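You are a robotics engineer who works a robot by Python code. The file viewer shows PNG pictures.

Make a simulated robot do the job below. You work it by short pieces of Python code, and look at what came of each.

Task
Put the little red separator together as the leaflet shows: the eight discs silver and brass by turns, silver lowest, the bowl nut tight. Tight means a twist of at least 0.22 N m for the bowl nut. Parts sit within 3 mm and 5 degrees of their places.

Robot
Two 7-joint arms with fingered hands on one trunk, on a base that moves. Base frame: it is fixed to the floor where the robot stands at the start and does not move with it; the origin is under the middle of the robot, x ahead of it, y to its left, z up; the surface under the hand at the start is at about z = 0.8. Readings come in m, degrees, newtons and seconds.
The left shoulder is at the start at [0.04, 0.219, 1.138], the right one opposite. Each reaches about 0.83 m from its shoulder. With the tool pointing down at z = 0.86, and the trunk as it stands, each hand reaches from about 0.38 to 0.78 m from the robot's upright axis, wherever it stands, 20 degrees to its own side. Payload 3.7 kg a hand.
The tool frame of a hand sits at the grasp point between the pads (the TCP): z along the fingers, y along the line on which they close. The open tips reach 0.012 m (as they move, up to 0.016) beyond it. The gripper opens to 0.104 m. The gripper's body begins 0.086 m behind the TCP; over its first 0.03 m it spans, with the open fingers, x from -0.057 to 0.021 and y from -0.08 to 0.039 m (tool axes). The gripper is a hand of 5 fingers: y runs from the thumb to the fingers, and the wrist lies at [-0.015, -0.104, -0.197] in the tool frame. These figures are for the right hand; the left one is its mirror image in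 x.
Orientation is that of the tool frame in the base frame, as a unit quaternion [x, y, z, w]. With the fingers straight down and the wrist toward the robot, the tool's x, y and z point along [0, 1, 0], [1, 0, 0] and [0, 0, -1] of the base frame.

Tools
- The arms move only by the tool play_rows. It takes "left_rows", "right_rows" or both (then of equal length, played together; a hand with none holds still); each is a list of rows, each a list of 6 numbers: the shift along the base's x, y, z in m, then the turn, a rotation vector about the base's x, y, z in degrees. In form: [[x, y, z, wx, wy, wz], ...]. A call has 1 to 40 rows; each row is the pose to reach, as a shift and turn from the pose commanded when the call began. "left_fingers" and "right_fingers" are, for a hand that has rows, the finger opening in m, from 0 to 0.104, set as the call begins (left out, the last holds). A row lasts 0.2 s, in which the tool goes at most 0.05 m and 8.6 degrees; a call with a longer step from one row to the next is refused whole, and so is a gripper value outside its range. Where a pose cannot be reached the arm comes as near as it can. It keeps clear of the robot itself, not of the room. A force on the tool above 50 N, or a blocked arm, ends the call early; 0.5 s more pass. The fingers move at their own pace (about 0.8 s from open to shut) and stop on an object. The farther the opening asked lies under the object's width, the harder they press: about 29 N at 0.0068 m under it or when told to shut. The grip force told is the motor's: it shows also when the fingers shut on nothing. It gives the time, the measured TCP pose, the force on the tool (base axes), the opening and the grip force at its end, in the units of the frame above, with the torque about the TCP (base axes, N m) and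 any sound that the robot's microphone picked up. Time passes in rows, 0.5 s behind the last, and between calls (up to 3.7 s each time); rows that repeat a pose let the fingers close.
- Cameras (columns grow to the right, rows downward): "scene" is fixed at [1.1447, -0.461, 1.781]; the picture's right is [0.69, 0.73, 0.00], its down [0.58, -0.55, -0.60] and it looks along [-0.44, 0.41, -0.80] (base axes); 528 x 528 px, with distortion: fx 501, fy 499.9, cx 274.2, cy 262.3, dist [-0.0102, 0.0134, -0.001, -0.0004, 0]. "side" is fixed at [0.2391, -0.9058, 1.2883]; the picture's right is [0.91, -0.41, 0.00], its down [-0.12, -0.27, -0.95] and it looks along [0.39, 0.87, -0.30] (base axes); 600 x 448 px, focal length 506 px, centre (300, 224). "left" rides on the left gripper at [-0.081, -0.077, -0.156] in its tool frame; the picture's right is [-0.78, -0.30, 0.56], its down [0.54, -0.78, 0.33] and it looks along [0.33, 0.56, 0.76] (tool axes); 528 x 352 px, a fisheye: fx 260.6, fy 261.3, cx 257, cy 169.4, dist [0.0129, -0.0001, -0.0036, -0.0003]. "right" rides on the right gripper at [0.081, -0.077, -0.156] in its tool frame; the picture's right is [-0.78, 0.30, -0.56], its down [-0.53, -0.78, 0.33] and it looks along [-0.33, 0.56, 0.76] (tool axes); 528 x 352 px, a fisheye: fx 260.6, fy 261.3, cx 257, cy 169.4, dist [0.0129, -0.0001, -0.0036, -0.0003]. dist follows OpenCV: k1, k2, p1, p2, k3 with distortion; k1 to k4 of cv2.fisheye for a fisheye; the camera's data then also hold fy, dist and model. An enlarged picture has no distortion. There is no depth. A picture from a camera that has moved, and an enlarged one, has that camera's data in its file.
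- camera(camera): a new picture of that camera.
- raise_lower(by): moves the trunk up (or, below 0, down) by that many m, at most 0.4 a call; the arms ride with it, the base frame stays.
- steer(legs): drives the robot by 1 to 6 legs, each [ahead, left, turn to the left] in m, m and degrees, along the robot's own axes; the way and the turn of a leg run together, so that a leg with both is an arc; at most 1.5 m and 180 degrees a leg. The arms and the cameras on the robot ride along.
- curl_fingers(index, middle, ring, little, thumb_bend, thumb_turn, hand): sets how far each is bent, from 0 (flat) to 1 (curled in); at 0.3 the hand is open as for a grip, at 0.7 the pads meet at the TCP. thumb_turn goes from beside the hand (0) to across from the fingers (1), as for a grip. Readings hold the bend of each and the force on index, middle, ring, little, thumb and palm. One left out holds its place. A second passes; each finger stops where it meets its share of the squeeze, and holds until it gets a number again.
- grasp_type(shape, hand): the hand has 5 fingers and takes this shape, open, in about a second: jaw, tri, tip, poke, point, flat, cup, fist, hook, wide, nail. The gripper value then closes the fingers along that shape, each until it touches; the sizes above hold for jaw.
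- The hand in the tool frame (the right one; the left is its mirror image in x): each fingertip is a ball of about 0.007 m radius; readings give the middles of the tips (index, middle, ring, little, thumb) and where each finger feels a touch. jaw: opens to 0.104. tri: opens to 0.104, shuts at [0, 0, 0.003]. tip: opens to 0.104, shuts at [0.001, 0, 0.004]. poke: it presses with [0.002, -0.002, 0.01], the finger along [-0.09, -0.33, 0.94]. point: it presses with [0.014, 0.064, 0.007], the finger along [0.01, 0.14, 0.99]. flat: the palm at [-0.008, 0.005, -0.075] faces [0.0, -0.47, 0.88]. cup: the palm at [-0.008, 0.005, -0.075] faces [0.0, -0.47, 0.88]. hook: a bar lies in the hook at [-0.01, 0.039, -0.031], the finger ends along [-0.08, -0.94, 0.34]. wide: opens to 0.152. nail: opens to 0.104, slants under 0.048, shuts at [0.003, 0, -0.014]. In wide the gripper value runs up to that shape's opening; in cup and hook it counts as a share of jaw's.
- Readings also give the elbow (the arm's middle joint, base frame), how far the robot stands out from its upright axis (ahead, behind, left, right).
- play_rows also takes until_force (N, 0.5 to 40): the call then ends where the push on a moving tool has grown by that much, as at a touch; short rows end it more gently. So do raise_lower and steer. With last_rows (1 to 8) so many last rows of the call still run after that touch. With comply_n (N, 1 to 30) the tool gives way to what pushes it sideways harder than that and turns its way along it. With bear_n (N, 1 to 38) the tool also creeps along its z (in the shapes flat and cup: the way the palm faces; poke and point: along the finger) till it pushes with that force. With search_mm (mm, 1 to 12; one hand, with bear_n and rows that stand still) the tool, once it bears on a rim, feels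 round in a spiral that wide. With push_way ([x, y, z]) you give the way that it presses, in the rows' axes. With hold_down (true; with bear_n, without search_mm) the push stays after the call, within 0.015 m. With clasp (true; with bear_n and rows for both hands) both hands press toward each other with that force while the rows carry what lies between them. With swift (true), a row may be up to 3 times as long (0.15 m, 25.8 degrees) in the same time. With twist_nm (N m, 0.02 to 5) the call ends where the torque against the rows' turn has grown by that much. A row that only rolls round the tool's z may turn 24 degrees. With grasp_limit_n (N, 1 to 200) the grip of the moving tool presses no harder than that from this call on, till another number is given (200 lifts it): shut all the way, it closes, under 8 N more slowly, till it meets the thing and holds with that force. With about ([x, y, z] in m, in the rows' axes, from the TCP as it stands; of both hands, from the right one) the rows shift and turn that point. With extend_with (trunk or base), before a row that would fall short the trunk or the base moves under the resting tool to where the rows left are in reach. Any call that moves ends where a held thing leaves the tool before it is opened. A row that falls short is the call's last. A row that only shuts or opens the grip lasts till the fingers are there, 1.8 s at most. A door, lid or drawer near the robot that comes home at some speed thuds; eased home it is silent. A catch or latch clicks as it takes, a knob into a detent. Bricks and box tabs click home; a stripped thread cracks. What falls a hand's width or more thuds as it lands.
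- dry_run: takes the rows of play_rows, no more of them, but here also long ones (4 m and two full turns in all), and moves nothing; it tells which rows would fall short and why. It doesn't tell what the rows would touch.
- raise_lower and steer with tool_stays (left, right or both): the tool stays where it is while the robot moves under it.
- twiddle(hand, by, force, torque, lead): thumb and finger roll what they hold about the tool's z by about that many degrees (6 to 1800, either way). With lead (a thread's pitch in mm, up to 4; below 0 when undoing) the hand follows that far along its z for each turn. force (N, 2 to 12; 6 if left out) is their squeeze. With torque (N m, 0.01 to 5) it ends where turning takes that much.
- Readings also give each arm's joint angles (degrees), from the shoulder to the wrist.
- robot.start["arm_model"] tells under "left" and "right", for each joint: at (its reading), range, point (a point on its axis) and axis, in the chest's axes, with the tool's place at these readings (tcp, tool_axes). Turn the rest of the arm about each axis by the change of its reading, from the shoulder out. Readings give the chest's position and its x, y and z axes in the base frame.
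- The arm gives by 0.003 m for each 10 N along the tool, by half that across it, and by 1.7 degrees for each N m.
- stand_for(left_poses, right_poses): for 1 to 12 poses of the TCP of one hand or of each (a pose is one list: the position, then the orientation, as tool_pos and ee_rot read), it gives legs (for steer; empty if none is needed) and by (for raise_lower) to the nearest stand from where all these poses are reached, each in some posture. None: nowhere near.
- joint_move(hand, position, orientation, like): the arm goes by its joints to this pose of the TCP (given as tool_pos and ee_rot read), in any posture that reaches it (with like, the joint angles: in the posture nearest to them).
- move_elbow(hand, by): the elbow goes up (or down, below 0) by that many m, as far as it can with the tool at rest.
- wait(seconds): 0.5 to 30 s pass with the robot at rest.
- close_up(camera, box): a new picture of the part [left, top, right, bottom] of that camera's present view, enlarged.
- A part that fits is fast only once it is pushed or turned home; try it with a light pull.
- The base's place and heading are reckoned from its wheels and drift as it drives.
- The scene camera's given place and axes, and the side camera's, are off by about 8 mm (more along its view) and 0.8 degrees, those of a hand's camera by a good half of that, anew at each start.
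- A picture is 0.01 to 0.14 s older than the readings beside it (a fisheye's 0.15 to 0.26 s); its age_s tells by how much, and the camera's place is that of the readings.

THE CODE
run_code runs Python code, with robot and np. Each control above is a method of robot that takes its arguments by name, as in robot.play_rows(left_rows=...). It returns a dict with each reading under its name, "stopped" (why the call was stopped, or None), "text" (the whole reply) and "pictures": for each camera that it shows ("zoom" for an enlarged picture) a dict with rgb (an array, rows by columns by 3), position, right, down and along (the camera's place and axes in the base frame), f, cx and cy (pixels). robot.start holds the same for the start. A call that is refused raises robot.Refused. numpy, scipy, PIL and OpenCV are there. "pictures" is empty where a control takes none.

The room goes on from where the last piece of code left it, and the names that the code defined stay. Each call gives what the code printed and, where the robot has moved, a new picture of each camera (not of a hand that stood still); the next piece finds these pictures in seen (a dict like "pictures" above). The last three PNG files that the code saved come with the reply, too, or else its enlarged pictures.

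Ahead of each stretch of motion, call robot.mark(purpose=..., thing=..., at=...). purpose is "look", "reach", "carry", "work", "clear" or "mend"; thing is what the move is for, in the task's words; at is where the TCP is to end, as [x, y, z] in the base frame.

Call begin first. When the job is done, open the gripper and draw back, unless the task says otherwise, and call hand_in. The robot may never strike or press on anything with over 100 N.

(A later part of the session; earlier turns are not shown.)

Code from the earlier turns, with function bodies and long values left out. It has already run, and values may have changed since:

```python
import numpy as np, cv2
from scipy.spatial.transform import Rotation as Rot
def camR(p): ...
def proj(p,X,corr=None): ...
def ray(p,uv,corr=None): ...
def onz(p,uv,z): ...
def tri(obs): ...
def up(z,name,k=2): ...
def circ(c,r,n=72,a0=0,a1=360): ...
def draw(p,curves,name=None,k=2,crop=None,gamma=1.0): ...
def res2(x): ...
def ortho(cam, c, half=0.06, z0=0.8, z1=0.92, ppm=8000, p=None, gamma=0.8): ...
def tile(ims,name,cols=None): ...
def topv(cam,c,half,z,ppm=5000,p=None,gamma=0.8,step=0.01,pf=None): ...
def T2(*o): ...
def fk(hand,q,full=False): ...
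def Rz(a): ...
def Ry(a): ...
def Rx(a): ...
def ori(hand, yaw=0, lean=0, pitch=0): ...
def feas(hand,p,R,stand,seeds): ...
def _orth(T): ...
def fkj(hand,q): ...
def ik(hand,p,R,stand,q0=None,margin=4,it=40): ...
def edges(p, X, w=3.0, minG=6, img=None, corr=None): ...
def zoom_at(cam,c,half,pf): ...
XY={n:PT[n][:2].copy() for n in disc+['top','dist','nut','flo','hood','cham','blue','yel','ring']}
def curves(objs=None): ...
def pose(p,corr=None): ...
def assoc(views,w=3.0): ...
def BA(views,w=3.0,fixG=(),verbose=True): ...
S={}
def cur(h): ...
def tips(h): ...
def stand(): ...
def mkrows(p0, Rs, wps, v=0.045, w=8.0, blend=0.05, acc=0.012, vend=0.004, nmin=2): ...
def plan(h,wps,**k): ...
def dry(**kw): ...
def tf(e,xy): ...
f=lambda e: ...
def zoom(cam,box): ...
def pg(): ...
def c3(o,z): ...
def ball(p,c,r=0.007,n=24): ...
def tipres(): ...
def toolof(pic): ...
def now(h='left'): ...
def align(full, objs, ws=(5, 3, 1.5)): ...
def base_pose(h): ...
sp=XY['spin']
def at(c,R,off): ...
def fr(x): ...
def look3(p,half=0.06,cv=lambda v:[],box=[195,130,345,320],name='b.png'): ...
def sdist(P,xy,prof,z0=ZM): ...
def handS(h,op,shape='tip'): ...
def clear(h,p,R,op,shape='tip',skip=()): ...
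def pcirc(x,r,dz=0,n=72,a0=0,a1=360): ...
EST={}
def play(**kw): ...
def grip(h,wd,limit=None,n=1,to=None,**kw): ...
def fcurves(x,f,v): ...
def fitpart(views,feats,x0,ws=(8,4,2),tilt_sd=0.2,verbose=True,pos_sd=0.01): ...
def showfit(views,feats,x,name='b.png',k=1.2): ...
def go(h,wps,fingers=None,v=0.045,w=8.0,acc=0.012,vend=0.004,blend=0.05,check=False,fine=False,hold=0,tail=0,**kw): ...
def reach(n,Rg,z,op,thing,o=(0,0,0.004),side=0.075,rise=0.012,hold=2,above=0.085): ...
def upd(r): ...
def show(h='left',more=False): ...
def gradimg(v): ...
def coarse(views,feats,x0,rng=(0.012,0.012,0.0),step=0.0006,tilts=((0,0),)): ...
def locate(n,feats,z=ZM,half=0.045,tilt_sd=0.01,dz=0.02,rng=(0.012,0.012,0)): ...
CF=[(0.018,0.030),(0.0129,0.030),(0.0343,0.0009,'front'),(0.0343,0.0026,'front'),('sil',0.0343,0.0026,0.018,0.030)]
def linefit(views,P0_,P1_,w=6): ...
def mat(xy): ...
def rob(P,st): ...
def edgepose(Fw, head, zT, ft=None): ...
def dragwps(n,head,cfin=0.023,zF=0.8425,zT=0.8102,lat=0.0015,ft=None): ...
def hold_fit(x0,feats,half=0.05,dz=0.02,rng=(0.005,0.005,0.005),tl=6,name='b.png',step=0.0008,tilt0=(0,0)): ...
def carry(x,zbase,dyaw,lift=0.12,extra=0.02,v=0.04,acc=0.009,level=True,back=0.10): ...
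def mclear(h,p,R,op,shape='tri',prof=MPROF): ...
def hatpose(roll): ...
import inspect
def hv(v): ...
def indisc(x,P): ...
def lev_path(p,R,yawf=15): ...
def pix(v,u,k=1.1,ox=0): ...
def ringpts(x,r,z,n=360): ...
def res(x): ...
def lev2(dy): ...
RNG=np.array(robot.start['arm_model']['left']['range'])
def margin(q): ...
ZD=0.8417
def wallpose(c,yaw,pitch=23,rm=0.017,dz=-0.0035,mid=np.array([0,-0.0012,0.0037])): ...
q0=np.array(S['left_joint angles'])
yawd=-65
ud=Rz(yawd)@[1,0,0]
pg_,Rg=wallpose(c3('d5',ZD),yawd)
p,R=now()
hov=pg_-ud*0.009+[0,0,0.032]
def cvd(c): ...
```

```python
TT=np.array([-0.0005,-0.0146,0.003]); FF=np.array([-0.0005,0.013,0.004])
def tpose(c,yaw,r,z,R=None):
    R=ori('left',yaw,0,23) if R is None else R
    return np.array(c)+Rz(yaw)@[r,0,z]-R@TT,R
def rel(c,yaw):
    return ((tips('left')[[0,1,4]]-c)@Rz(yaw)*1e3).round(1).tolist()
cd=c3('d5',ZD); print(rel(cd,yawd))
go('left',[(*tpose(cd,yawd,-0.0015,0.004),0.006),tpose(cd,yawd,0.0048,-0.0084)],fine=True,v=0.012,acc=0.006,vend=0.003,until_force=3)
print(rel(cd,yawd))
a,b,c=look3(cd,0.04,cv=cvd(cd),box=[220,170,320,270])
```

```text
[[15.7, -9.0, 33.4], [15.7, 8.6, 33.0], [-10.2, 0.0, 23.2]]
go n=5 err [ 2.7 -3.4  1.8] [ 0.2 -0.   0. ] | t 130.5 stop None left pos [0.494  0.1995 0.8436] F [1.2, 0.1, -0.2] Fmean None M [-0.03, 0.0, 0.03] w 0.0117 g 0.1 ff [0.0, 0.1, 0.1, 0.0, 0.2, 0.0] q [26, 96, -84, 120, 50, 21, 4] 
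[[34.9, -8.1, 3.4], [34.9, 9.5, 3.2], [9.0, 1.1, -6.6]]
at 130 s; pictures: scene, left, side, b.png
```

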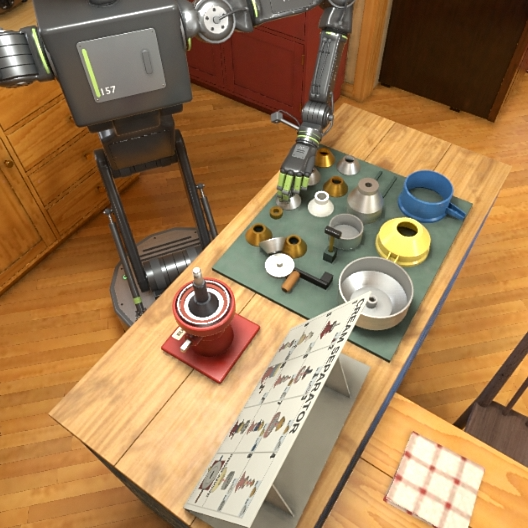

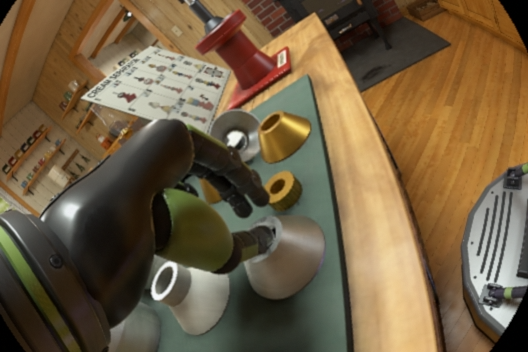

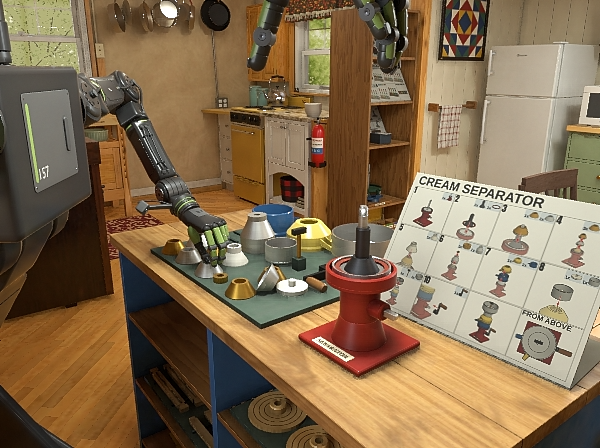

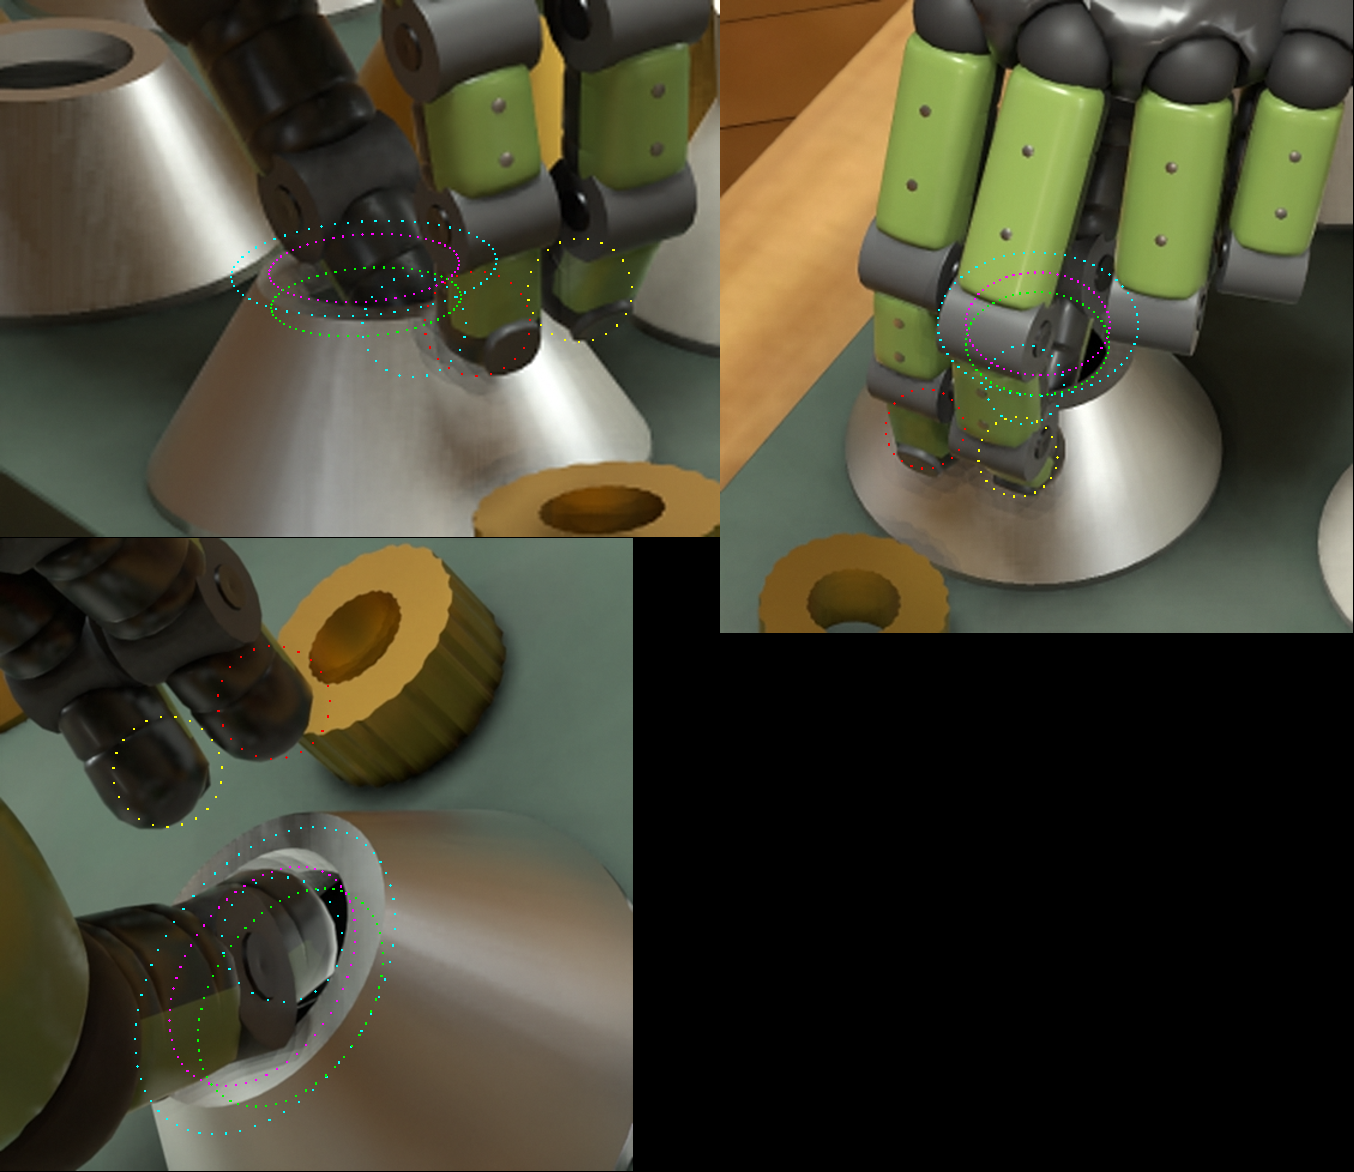

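```python
d=-ud*0.001+[0,0,-0.0022]
play(left_rows=[[*map(float,d),0,0,0]]); now(); print(rel(cd,yawd))
r=grip('left',0.0,limit=6); print(rel(cd,yawd)); 
x=hold_fit(np.r_[cd+ud*0.004-[0,0,0.03],0,0],CF,tl=4,name=None)
a,b,c=look3(cd,0.04,cv=cvd(x[:3]+[0,0,0.03]),box=[220,170,320,270])
```

```text
[[33.2, -8.5, 3.1], [33.2, 9.1, 2.9], [7.3, 0.6, -6.9]]
t 131.9 stop None left pos [0.4931 0.2001 0.8425] F [-0.5, -0.4, 0.5] Fmean [0.24, -0.06, 0.84] M [0.01, 0.01, -0.07] w 0.003 g 6.3 ff [2.4, 2.2, 0.1, 0.0, 4.7, 0.0] q [25, 96, -84, 120, 51, 22, 3] touch [[-0.0076, 0.0023, 0.0046], [0.0078, 0.0033, 0.0044], None, None, [0.0, -0.0035, 0.0048]]
  tips [-0.0084, 0.007, 0.0034] [0.0093, 0.0077, 0.0027] [0.0004, -0.0082, 0.0031]
[[28.2, -7.3, 0.3], [28.5, 10.4, 1.3], [14.0, 1.5, -5.3]]
fit [488.  213.9 811.9] tilt [-0.3  0.2] med 0.54 n 276 | to spindle [-178.2  408.4]
at 132 s; pictures: scene, left, side, b.png
```

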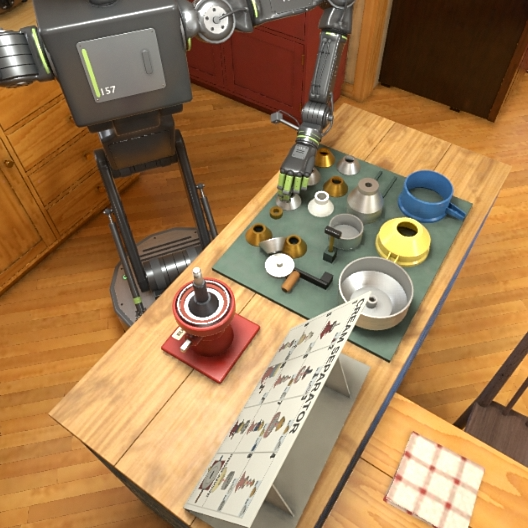

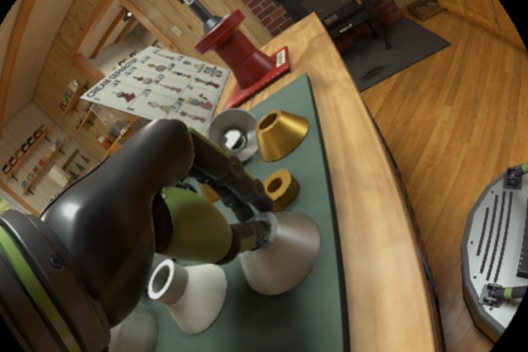

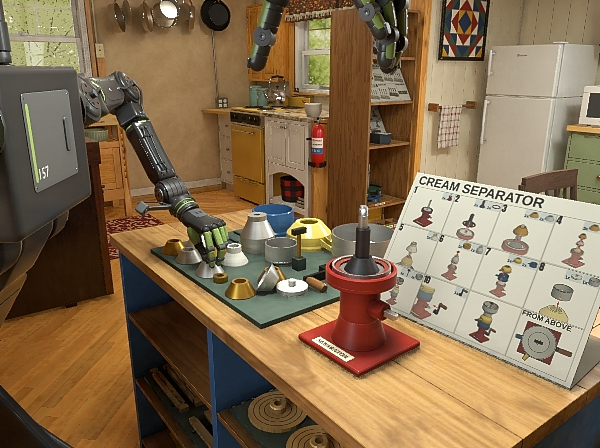

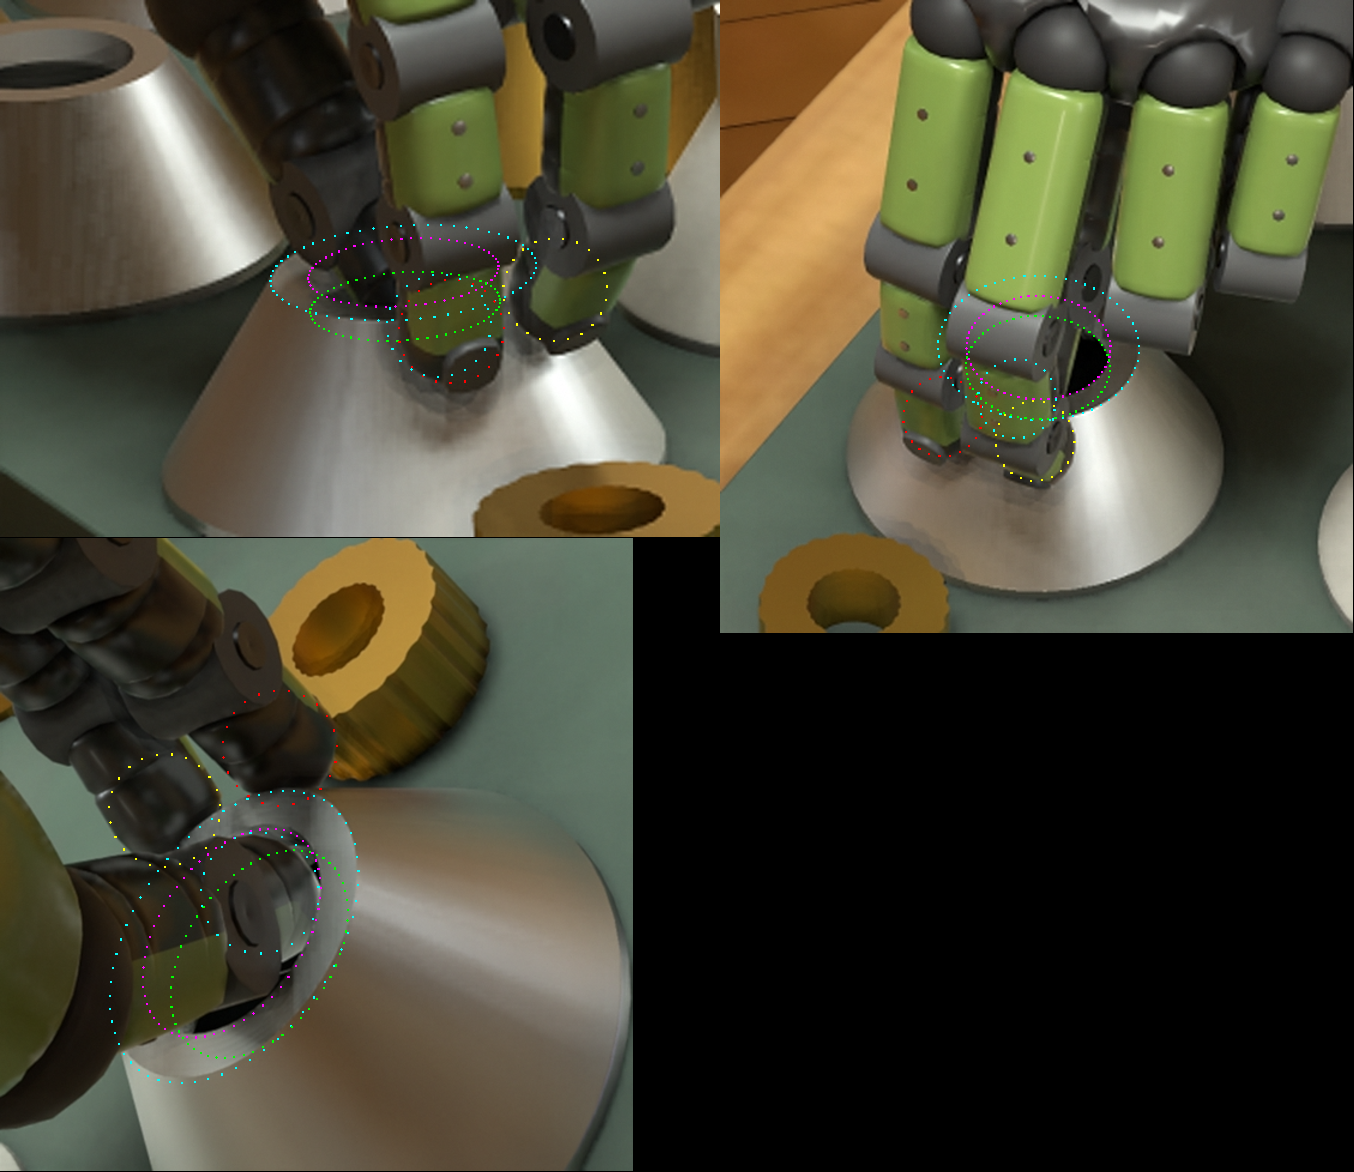

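```python
d=np.array([0,0,-0.0035])
play(left_rows=[[*map(float,d*0.5),0,0,0],[*map(float,d),0,0,0]],until_force=8); now(); show('left')
x=hold_fit(x,CF,tl=2,name=None,rng=(0.003,0.003,0.002)); print(rel(x[:3]+[0,0,0.03],yawd))
a,b,c=look3(cd,0.04,cv=cvd(x[:3]+[0,0,0.03]),box=[220,170,320,270])
```

```text
t 132.6 stop None left pos [0.4925 0.1998 0.8397] F [0.2, 1.2, 5.4] Fmean None M [-0.02, 0.01, -0.02] w 0.0022 g 5.7 ff [3.5, 4.1, 0.1, 0.0, 6.5, 0.0] q [25, 95, -85, 119, 51, 22, 3] touch [[-0.0077, 0.003, 0.0041], [0.0081, 0.0033, 0.0042], None, None, [-0.0002, -0.0027, 0.004]]
fit [488.3 213.1 811.7] tilt [0.3 0.1] med 0.42 n 291 | to spindle [-178.   407.6]
[[21.6, -10.2, -2.5], [21.9, 7.5, -1.5], [7.5, -1.4, -8.1]]
at 133 s; pictures: scene, side, b.png
```

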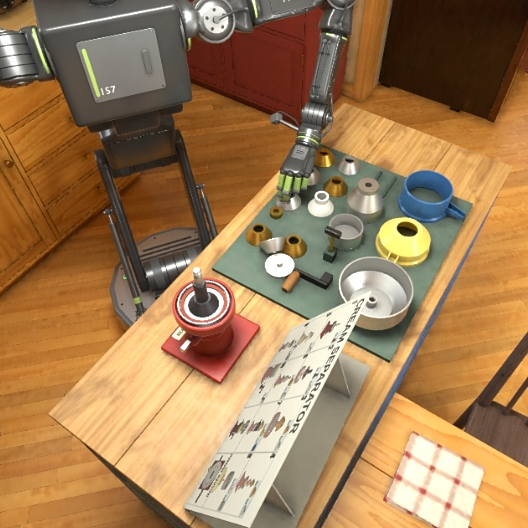

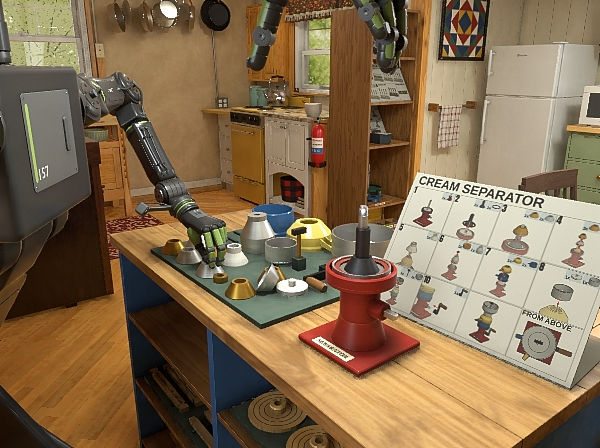

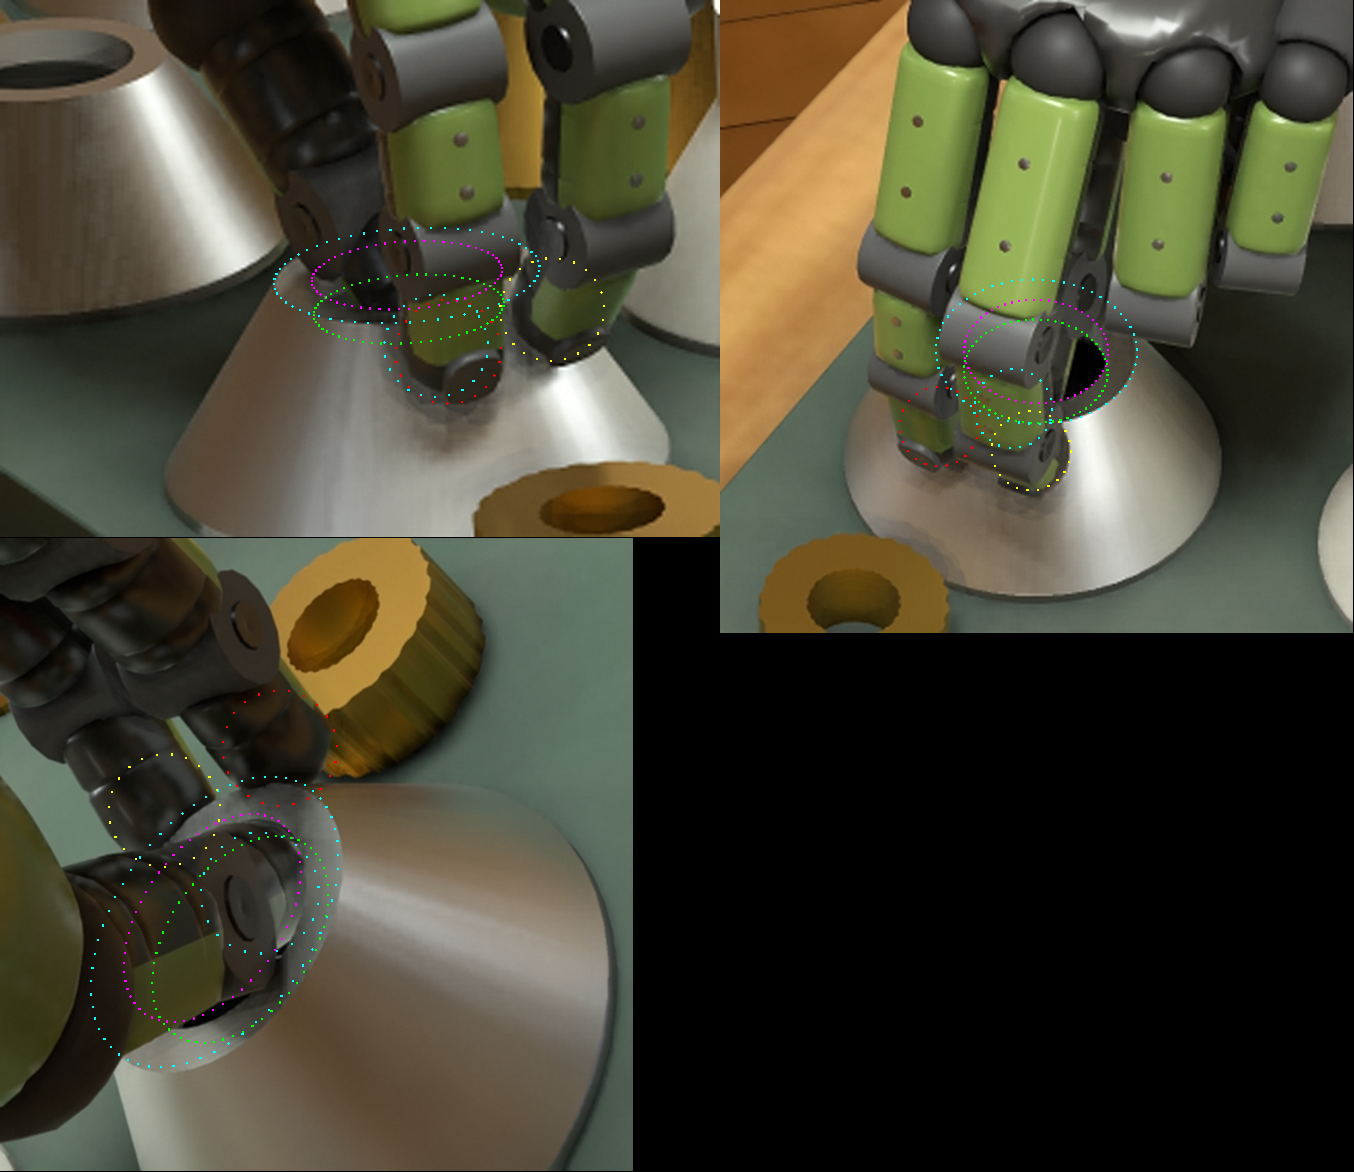

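```python
robot.mark(purpose='carry',thing='silver disc',at=[*map(float,sp+ud[:2]*0.016),1.08])
p0,R0=now(); x0=x.copy()
play(left_rows=[[0,0,0.004,0,0,0],[0,0,0.009,0,0,0],[0,0,0.012,0,0,0]]); p,R=now(); show('left')
x=hold_fit(np.r_[x0[:3]+p-p0,0,0],CF,tl=8,name=None,rng=(0.005,0.005,0.005)); print(indisc(x,tips('left')[[0,1,4]]))
r=upd(robot.wait(seconds=1.5)); now(); show('left')
x2=hold_fit(x,CF,tl=4,name='b.png',rng=(0.003,0.003,0.003),tilt0=np.degrees(x[3:5])); print(indisc(x2,tips('left')[[0,1,4]]))
```

```text
t 133.6 stop None left pos [0.4921 0.2    0.8505] F [0.7, 1.0, -0.6] Fmean None M [-0.01, 0.01, 0.04] w 0.0009 g 6.0 ff [2.9, 2.5, 0.0, 0.0, 5.3, 0.1] q [26, 97, -84, 121, 50, 21, 4] touch [[-0.0075, 0.0025, 0.0051], [0.0082, 0.0023, 0.0035], None, None, [0.0, -0.0027, 0.0047]]
fit [489.8 211.7 818.2] tilt [-3.1 -3. ] med 0.46 n 322 | to spindle [-176.5  406.1]
[[ 24.1 -91.3  29.9]
 [ 23.2 -46.8  31.2]
 [  7.3 -79.2  25.9]]
t 135.1 stop None left pos [0.4921 0.1999 0.8503] F [-0.1, -0.4, -0.8] Fmean [0.15, 0.11, -0.24] M [0.0, 0.04, 0.0] w 0.0009 g 6.2 ff [2.9, 2.5, 0.1, 0.0, 5.2, 0.0] q [26, 97, -84, 121, 50, 21, 4] touch [[-0.0071, 0.0023, 0.0045], [0.0077, 0.0029, 0.0038], None, None, [0.0004, -0.0028, 0.0052]]
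fit [489.8 211.7 818.1] tilt [-3.1 -3.1] med 0.49 n 320 | to spindle [-176.5  406.1]
[[ 24.1 -91.3  29.7]
 [ 23.2 -46.8  31.1]
 [  7.4 -79.4  25.8]]
at 135 s; pictures: scene, left, side, b.png
```

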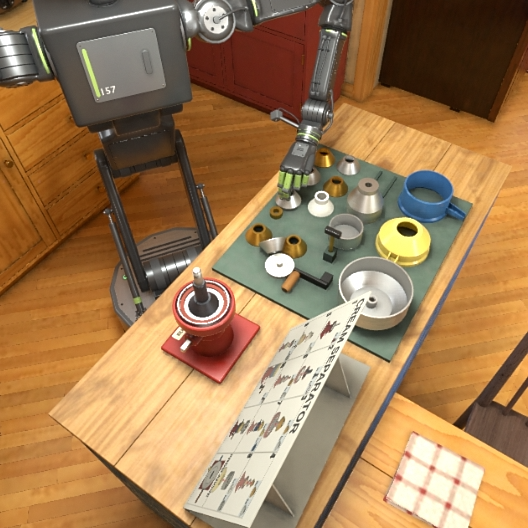

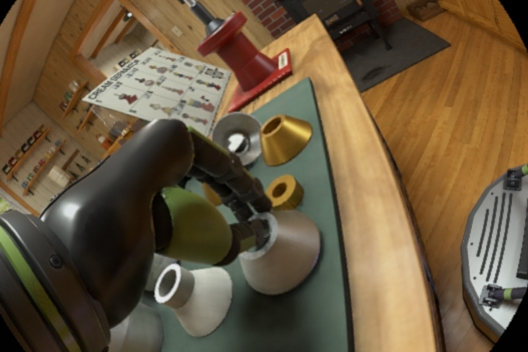

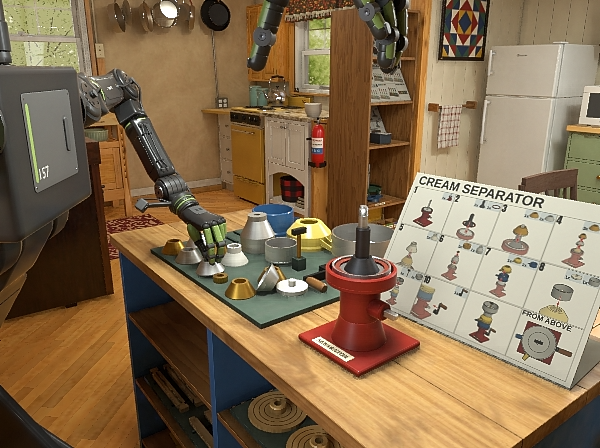

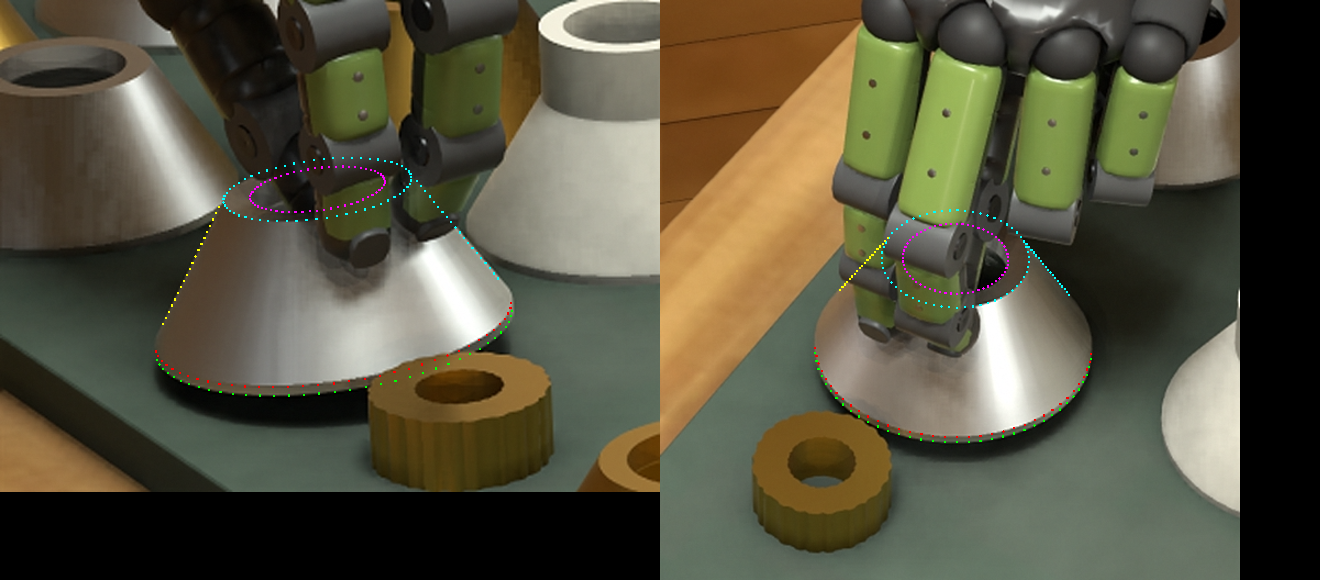

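```python
r=upd(robot.wait(seconds=3)); now(); show('left',True)
x3=hold_fit(x2,CF,tl=2,name=None,rng=(0.002,0.002,0.002),tilt0=np.degrees(x2[3:5])); print(indisc(x3,tips('left')[[0,1,4]]))
p,R=now(); print(indisc(x3,np.array([t for t in S['left_touch'] if t])@R.T+p))
c=zoom('left',[225,185,305,275]); draw(c,[ringpts(x3,r_,z_,60) for r_,z_ in[(.018,.03),(.0129,.03),(.0129,.025)]],'a.png',k=1.5)
```

```text
t 138.1 stop None left pos [0.4922 0.2    0.8503] F [-0.2, 0.8, -0.3] Fmean [0.09, 0.08, -0.26] M [-0.01, 0.05, 0.0] w 0.0009 g 5.8 ff [3.0, 2.3, 0.0, 0.1, 4.8, 0.0] q [26, 97, -84, 121, 50, 21, 4] touch [[-0.0069, 0.0014, 0.0045], [0.0079, 0.0032, 0.0046], None, None, [0.0007, -0.0027, 0.0047]]
  tips [[-0.0086, 0.0067, 0.0042], [0.0084, 0.0077, 0.0039], [0.0252, -0.0049, -0.0651], [0.0361, -0.0053, -0.0709], [0.0004, -0.0082, 0.0031]] bend [0.69, 0.69, 1.0, 1.0, 0.7, 1.0] R [[0.905, 0.39, 0.167], [0.424, -0.835, -0.35], [0.003, 0.387, -0.922]] elbow [0.3359, 0.5089, 1.2279] chest [0.1082, 0.0218, 1.2098]
fit [489.6 211.8 818.1] tilt [-3.  -2.1] med 0.51 n 321 | to spindle [-176.7  406.2]
[[ 24.1 -91.8  29.7]
 [ 23.1 -49.6  30.2]
 [  7.3 -80.3  25.8]]
[[ 18.9 -94.   27.7]
 [ 19.1 -47.9  28.1]
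 [ 12.8 -72.2  26.1]]
at 138 s; pictures: scene, side, a.png
```

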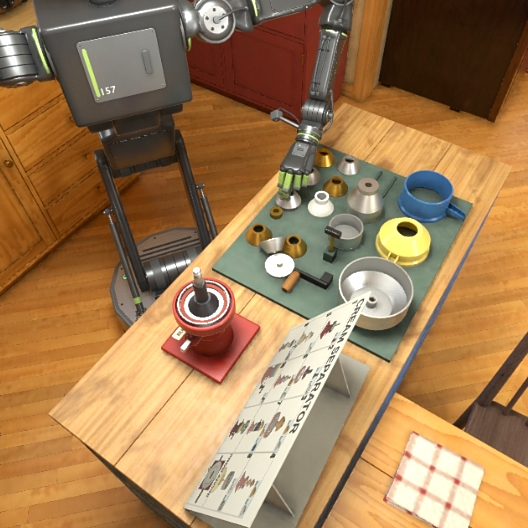

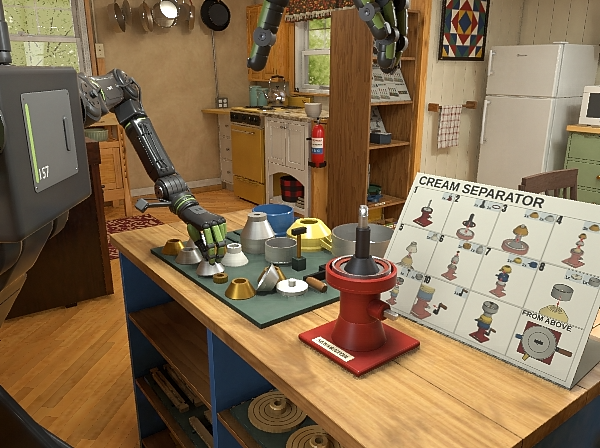

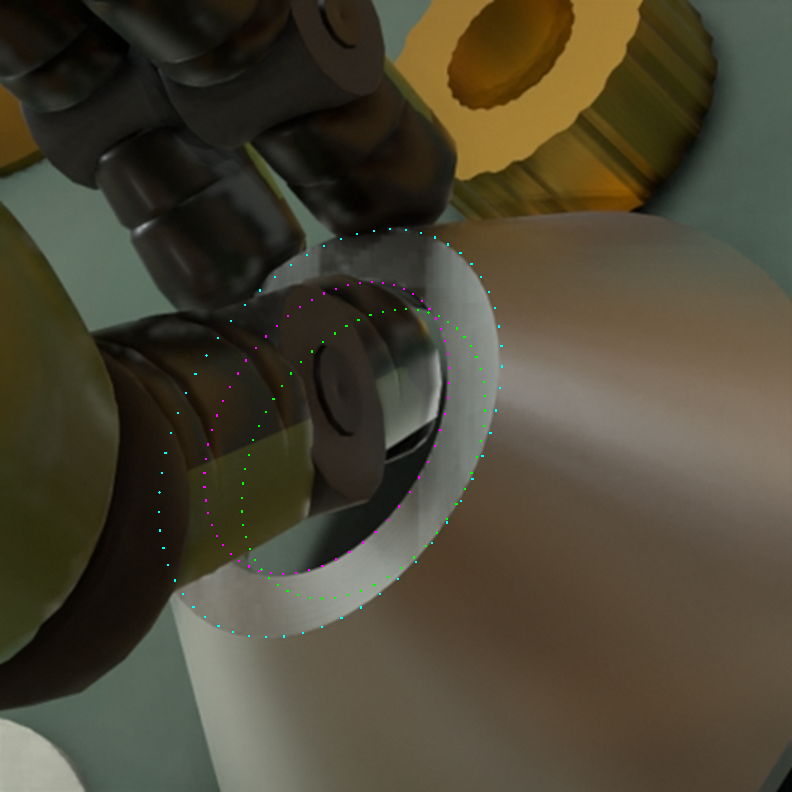

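```python
xh=x3.copy(); xh[3:5]=(x2[3:5]+x3[3:5])/2
def carry2(x,zbase,dyaw=0,over=1.075,v=0.045,acc=0.010,lift=0.10,back=0.09):
    global OFF,RD
    p,R=now(); OFF=R.T@(np.array(x[:3])-p); Q=Rot.from_rotvec([x[3],x[4],0]).as_matrix(); RD=R.T@Q
    Rt=Rz(dyaw)@Q.T@R; tg=at([*sp,zbase],Rt,OFF); d=(p-tg)[:2]; d=d/np.linalg.norm(d); e=over-zbase
    go('left',[(p+[0,0,lift]-np.r_[d*0.015,0],Rz(dyaw*0.3)@R,0.08),(tg+[*(d*back),e+0.004],Rt,0.07),(tg+[0,0,e],Rt,0.010),(tg,Rt)],check=True,v=v,acc=acc)
    p,R=now(); return p+R@OFF
pb=carry2(xh,1.056)
x=hold_fit(np.r_[pb,0,0],CF,tl=6,name='b.png',rng=(0.004,0.004,0.004)); print(pb,indisc(x,tips('left')[[0,1,4]]))
```

```text
>> stopped in row 4 (left hand): the held thing left the tool; the commanded pose is now the measured one
go n=18 err [-175.7  402.1 -198.7] [-3.1 -2.6 -0.1] | t 140.1 stop stopped in row 4 (left hand): the held thing left the tool; the commanded pose is now the measured one left pos [0.4946 0.1942 0.8886] F [0.0, 0.1, 0.0] Fmean None M [0.01, 0.04, 0.04] w 0.0003 g 5.6 ff [0.0, 0.0, 0.0, 0.0, 0.0, 0.1] q [4, 104, -62, 126, 59, 22, 2] 
fit [496.1 210.6 859.4] tilt [-5.7  3.6] med 0.76 n 149 | to spindle [-170.2  405. ]
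[0.49200236 0.20596142 0.85644529] [[  29.8 -106.8   24.6]
 [  21.7  -68.7   27.3]
 [  16.5 -103.5   23.7]]
at 140 s; pictures: scene, left, side, b.png
```

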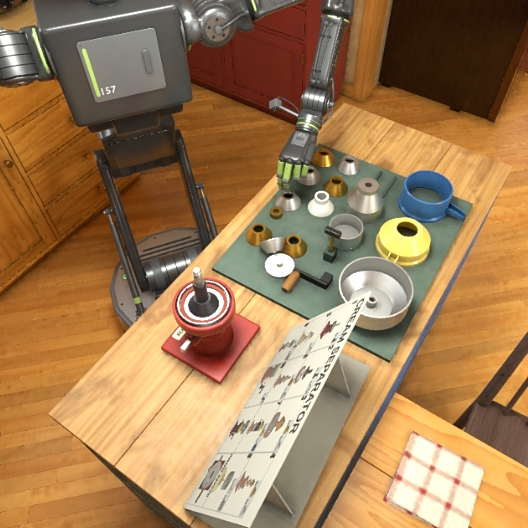

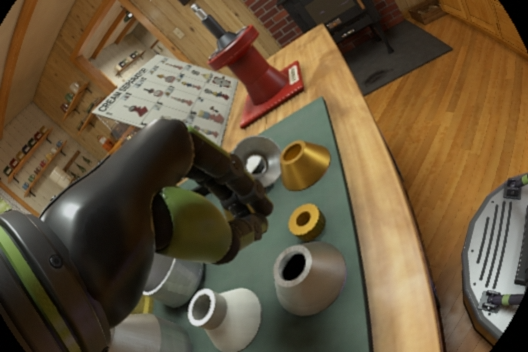

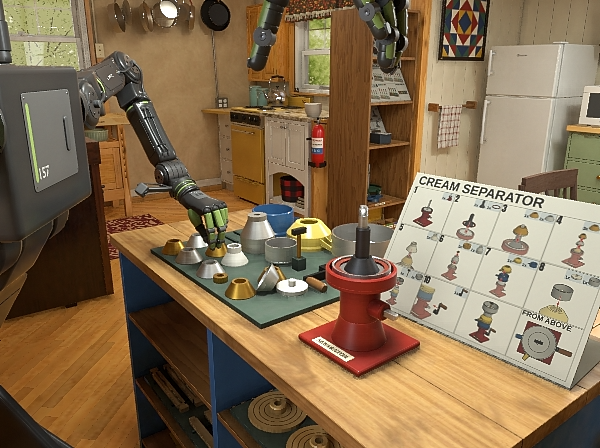

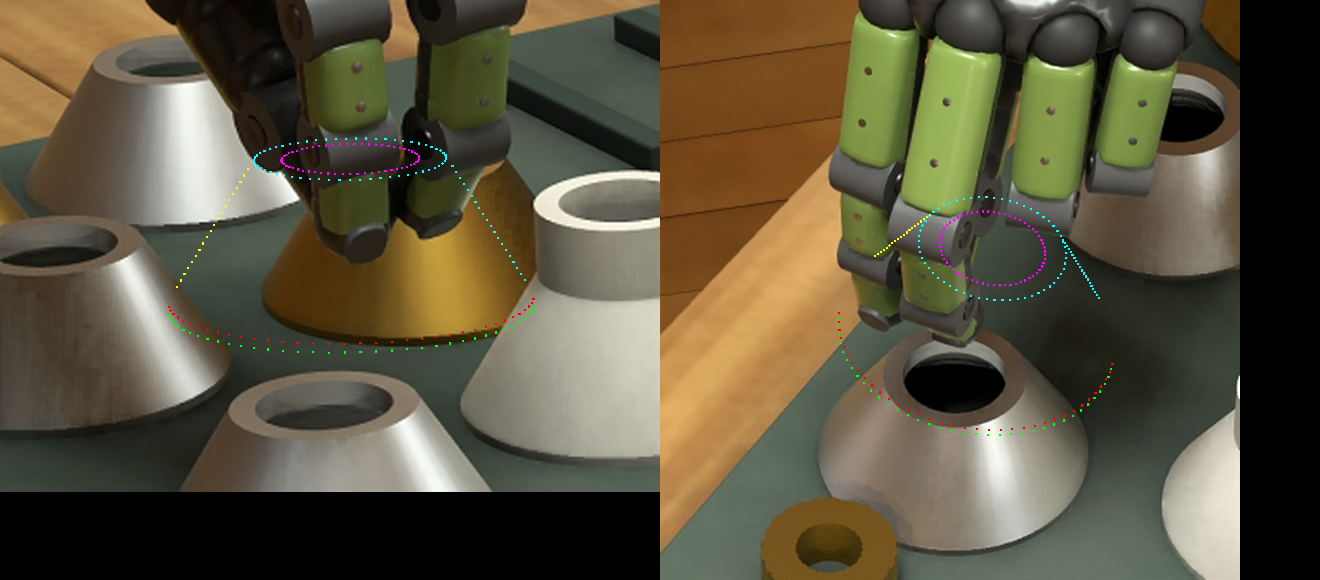

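```python
XY['d5']=np.array([0.489,0.212]); x5,vs=locate('d5',CF,rng=(0.008,0.008,0)); XY['d5']=x5[:2].copy()
cd=c3('d5',ZD); print(rel(cd,yawd)); print(EST.keys())
c=zoom('left',[215,115,335,215]); draw(c,[],'a.png',k=1.5,gamma=0.6)
```

```text
fit [489.5 210.3 811.8] tilt [0.2 0.1] med 0.41 n 423 | to spindle [-176.8  404.7]
[[23.0, -11.2, 45.5], [22.4, 7.4, 46.2], [13.9, -1.8, 43.0]]
dict_keys([])
at 140 s; pictures: a.png
```

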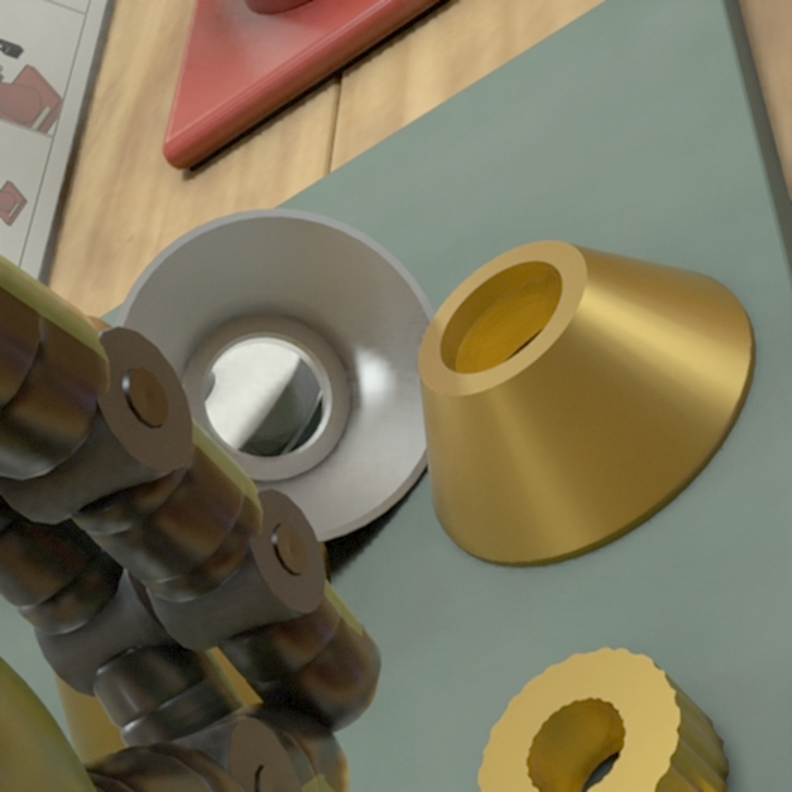

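```python
robot.mark(purpose='mend',thing='silver disc (grip anew, deeper)',at=tpose(cd,yawd,0.007,-0.010)[0].tolist())
TT=np.array([-0.0003,-0.0135,0.003])
go('left',[(*tpose(cd,yawd,-0.003,0.012),0.01),(*tpose(cd,yawd,-0.0005,0.001),0.004),tpose(cd,yawd,0.0068,-0.010)],fingers=0.010,v=0.015,acc=0.008,vend=0.003,until_force=2.5,grasp_limit_n=200)
print(rel(cd,yawd)); show('left',True)
x=hold_fit(np.r_[cd-[0,0,0.03],0,0],CF,tl=2,name=None,rng=(0.005,0.005,0.001)); print(rel(x[:3]+[0,0,0.03],yawd))
a,b,c=look3(cd,0.04,cv=cvd(x[:3]+[0,0,0.03]),box=[220,170,320,270])
```

```text
>> stopped in row 13 (left hand): the force on the tool changed by as much as was asked; the commanded pose now lies on the row's line, as far along as the tool got
go n=13 err [-0.4  4.   7.6] [0.  0.  0.2] | t 143.6 stop stopped in row 13 (left hand): the force on the tool changed by as much as was asked; the commanded pose now lies on the row's line, as far along as the tool got left pos [0.4835 0.2025 0.8486] F [-0.8, -1.0, 1.6] Fmean None M [0.0, -0.01, 0.01] w 0.0089 g 0.1 ff [0.0, 0.0, 0.0, 0.1, 1.6, 0.0] q [4, 73, -35, 88, -35, 81, 39] touch [None, None, None, None, [-0.0022, -0.0261, -0.0068]]
[[3.4, -23.2, 7.1], [15.3, -16.4, 12.4], [3.5, 1.7, -1.6]]
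t 143.6 stop stopped in row 13 (left hand): the force on the tool changed by as much as was asked; the commanded pose now lies on the row's line, as far along as the tool got left pos [0.4835 0.2025 0.8486] F [-0.8, -1.0, 1.6] Fmean None M [0.0, -0.01, 0.01] w 0.0089 g 0.1 ff [0.0, 0.0, 0.0, 0.1, 1.6, 0.0] q [4, 73, -35, 88, -35, 81, 39] touch [None, None, None, None, [-0.0022, -0.0261, -0.0068]]
  tips [[-0.007, 0.0119, 0.0044], [0.0077, 0.0114, 0.004], [0.0256, -0.0069, -0.0546], [0.0371, -0.0087, -0.062], [0.0006, -0.0133, 0.0025]] bend [0.66, 0.67, 0.95, 0.96, 0.66, 1.0] R [[0.738, -0.668, -0.099], [-0.573, -0.541, -0.616], [0.357, 0.511, -0.782]] elbow [0.3555, 0.4819, 1.1082] chest [0.108, 0.0211, 1.2106]
fit [491.4 212.3 811.8] tilt [0.3 0.2] med 0.38 n 346 | to spindle [-174.9  406.7]
[[4.4, -25.8, 7.0], [16.3, -19.0, 12.3], [4.5, -0.9, -1.7]]
at 144 s; pictures: scene, left, side, b.png
```

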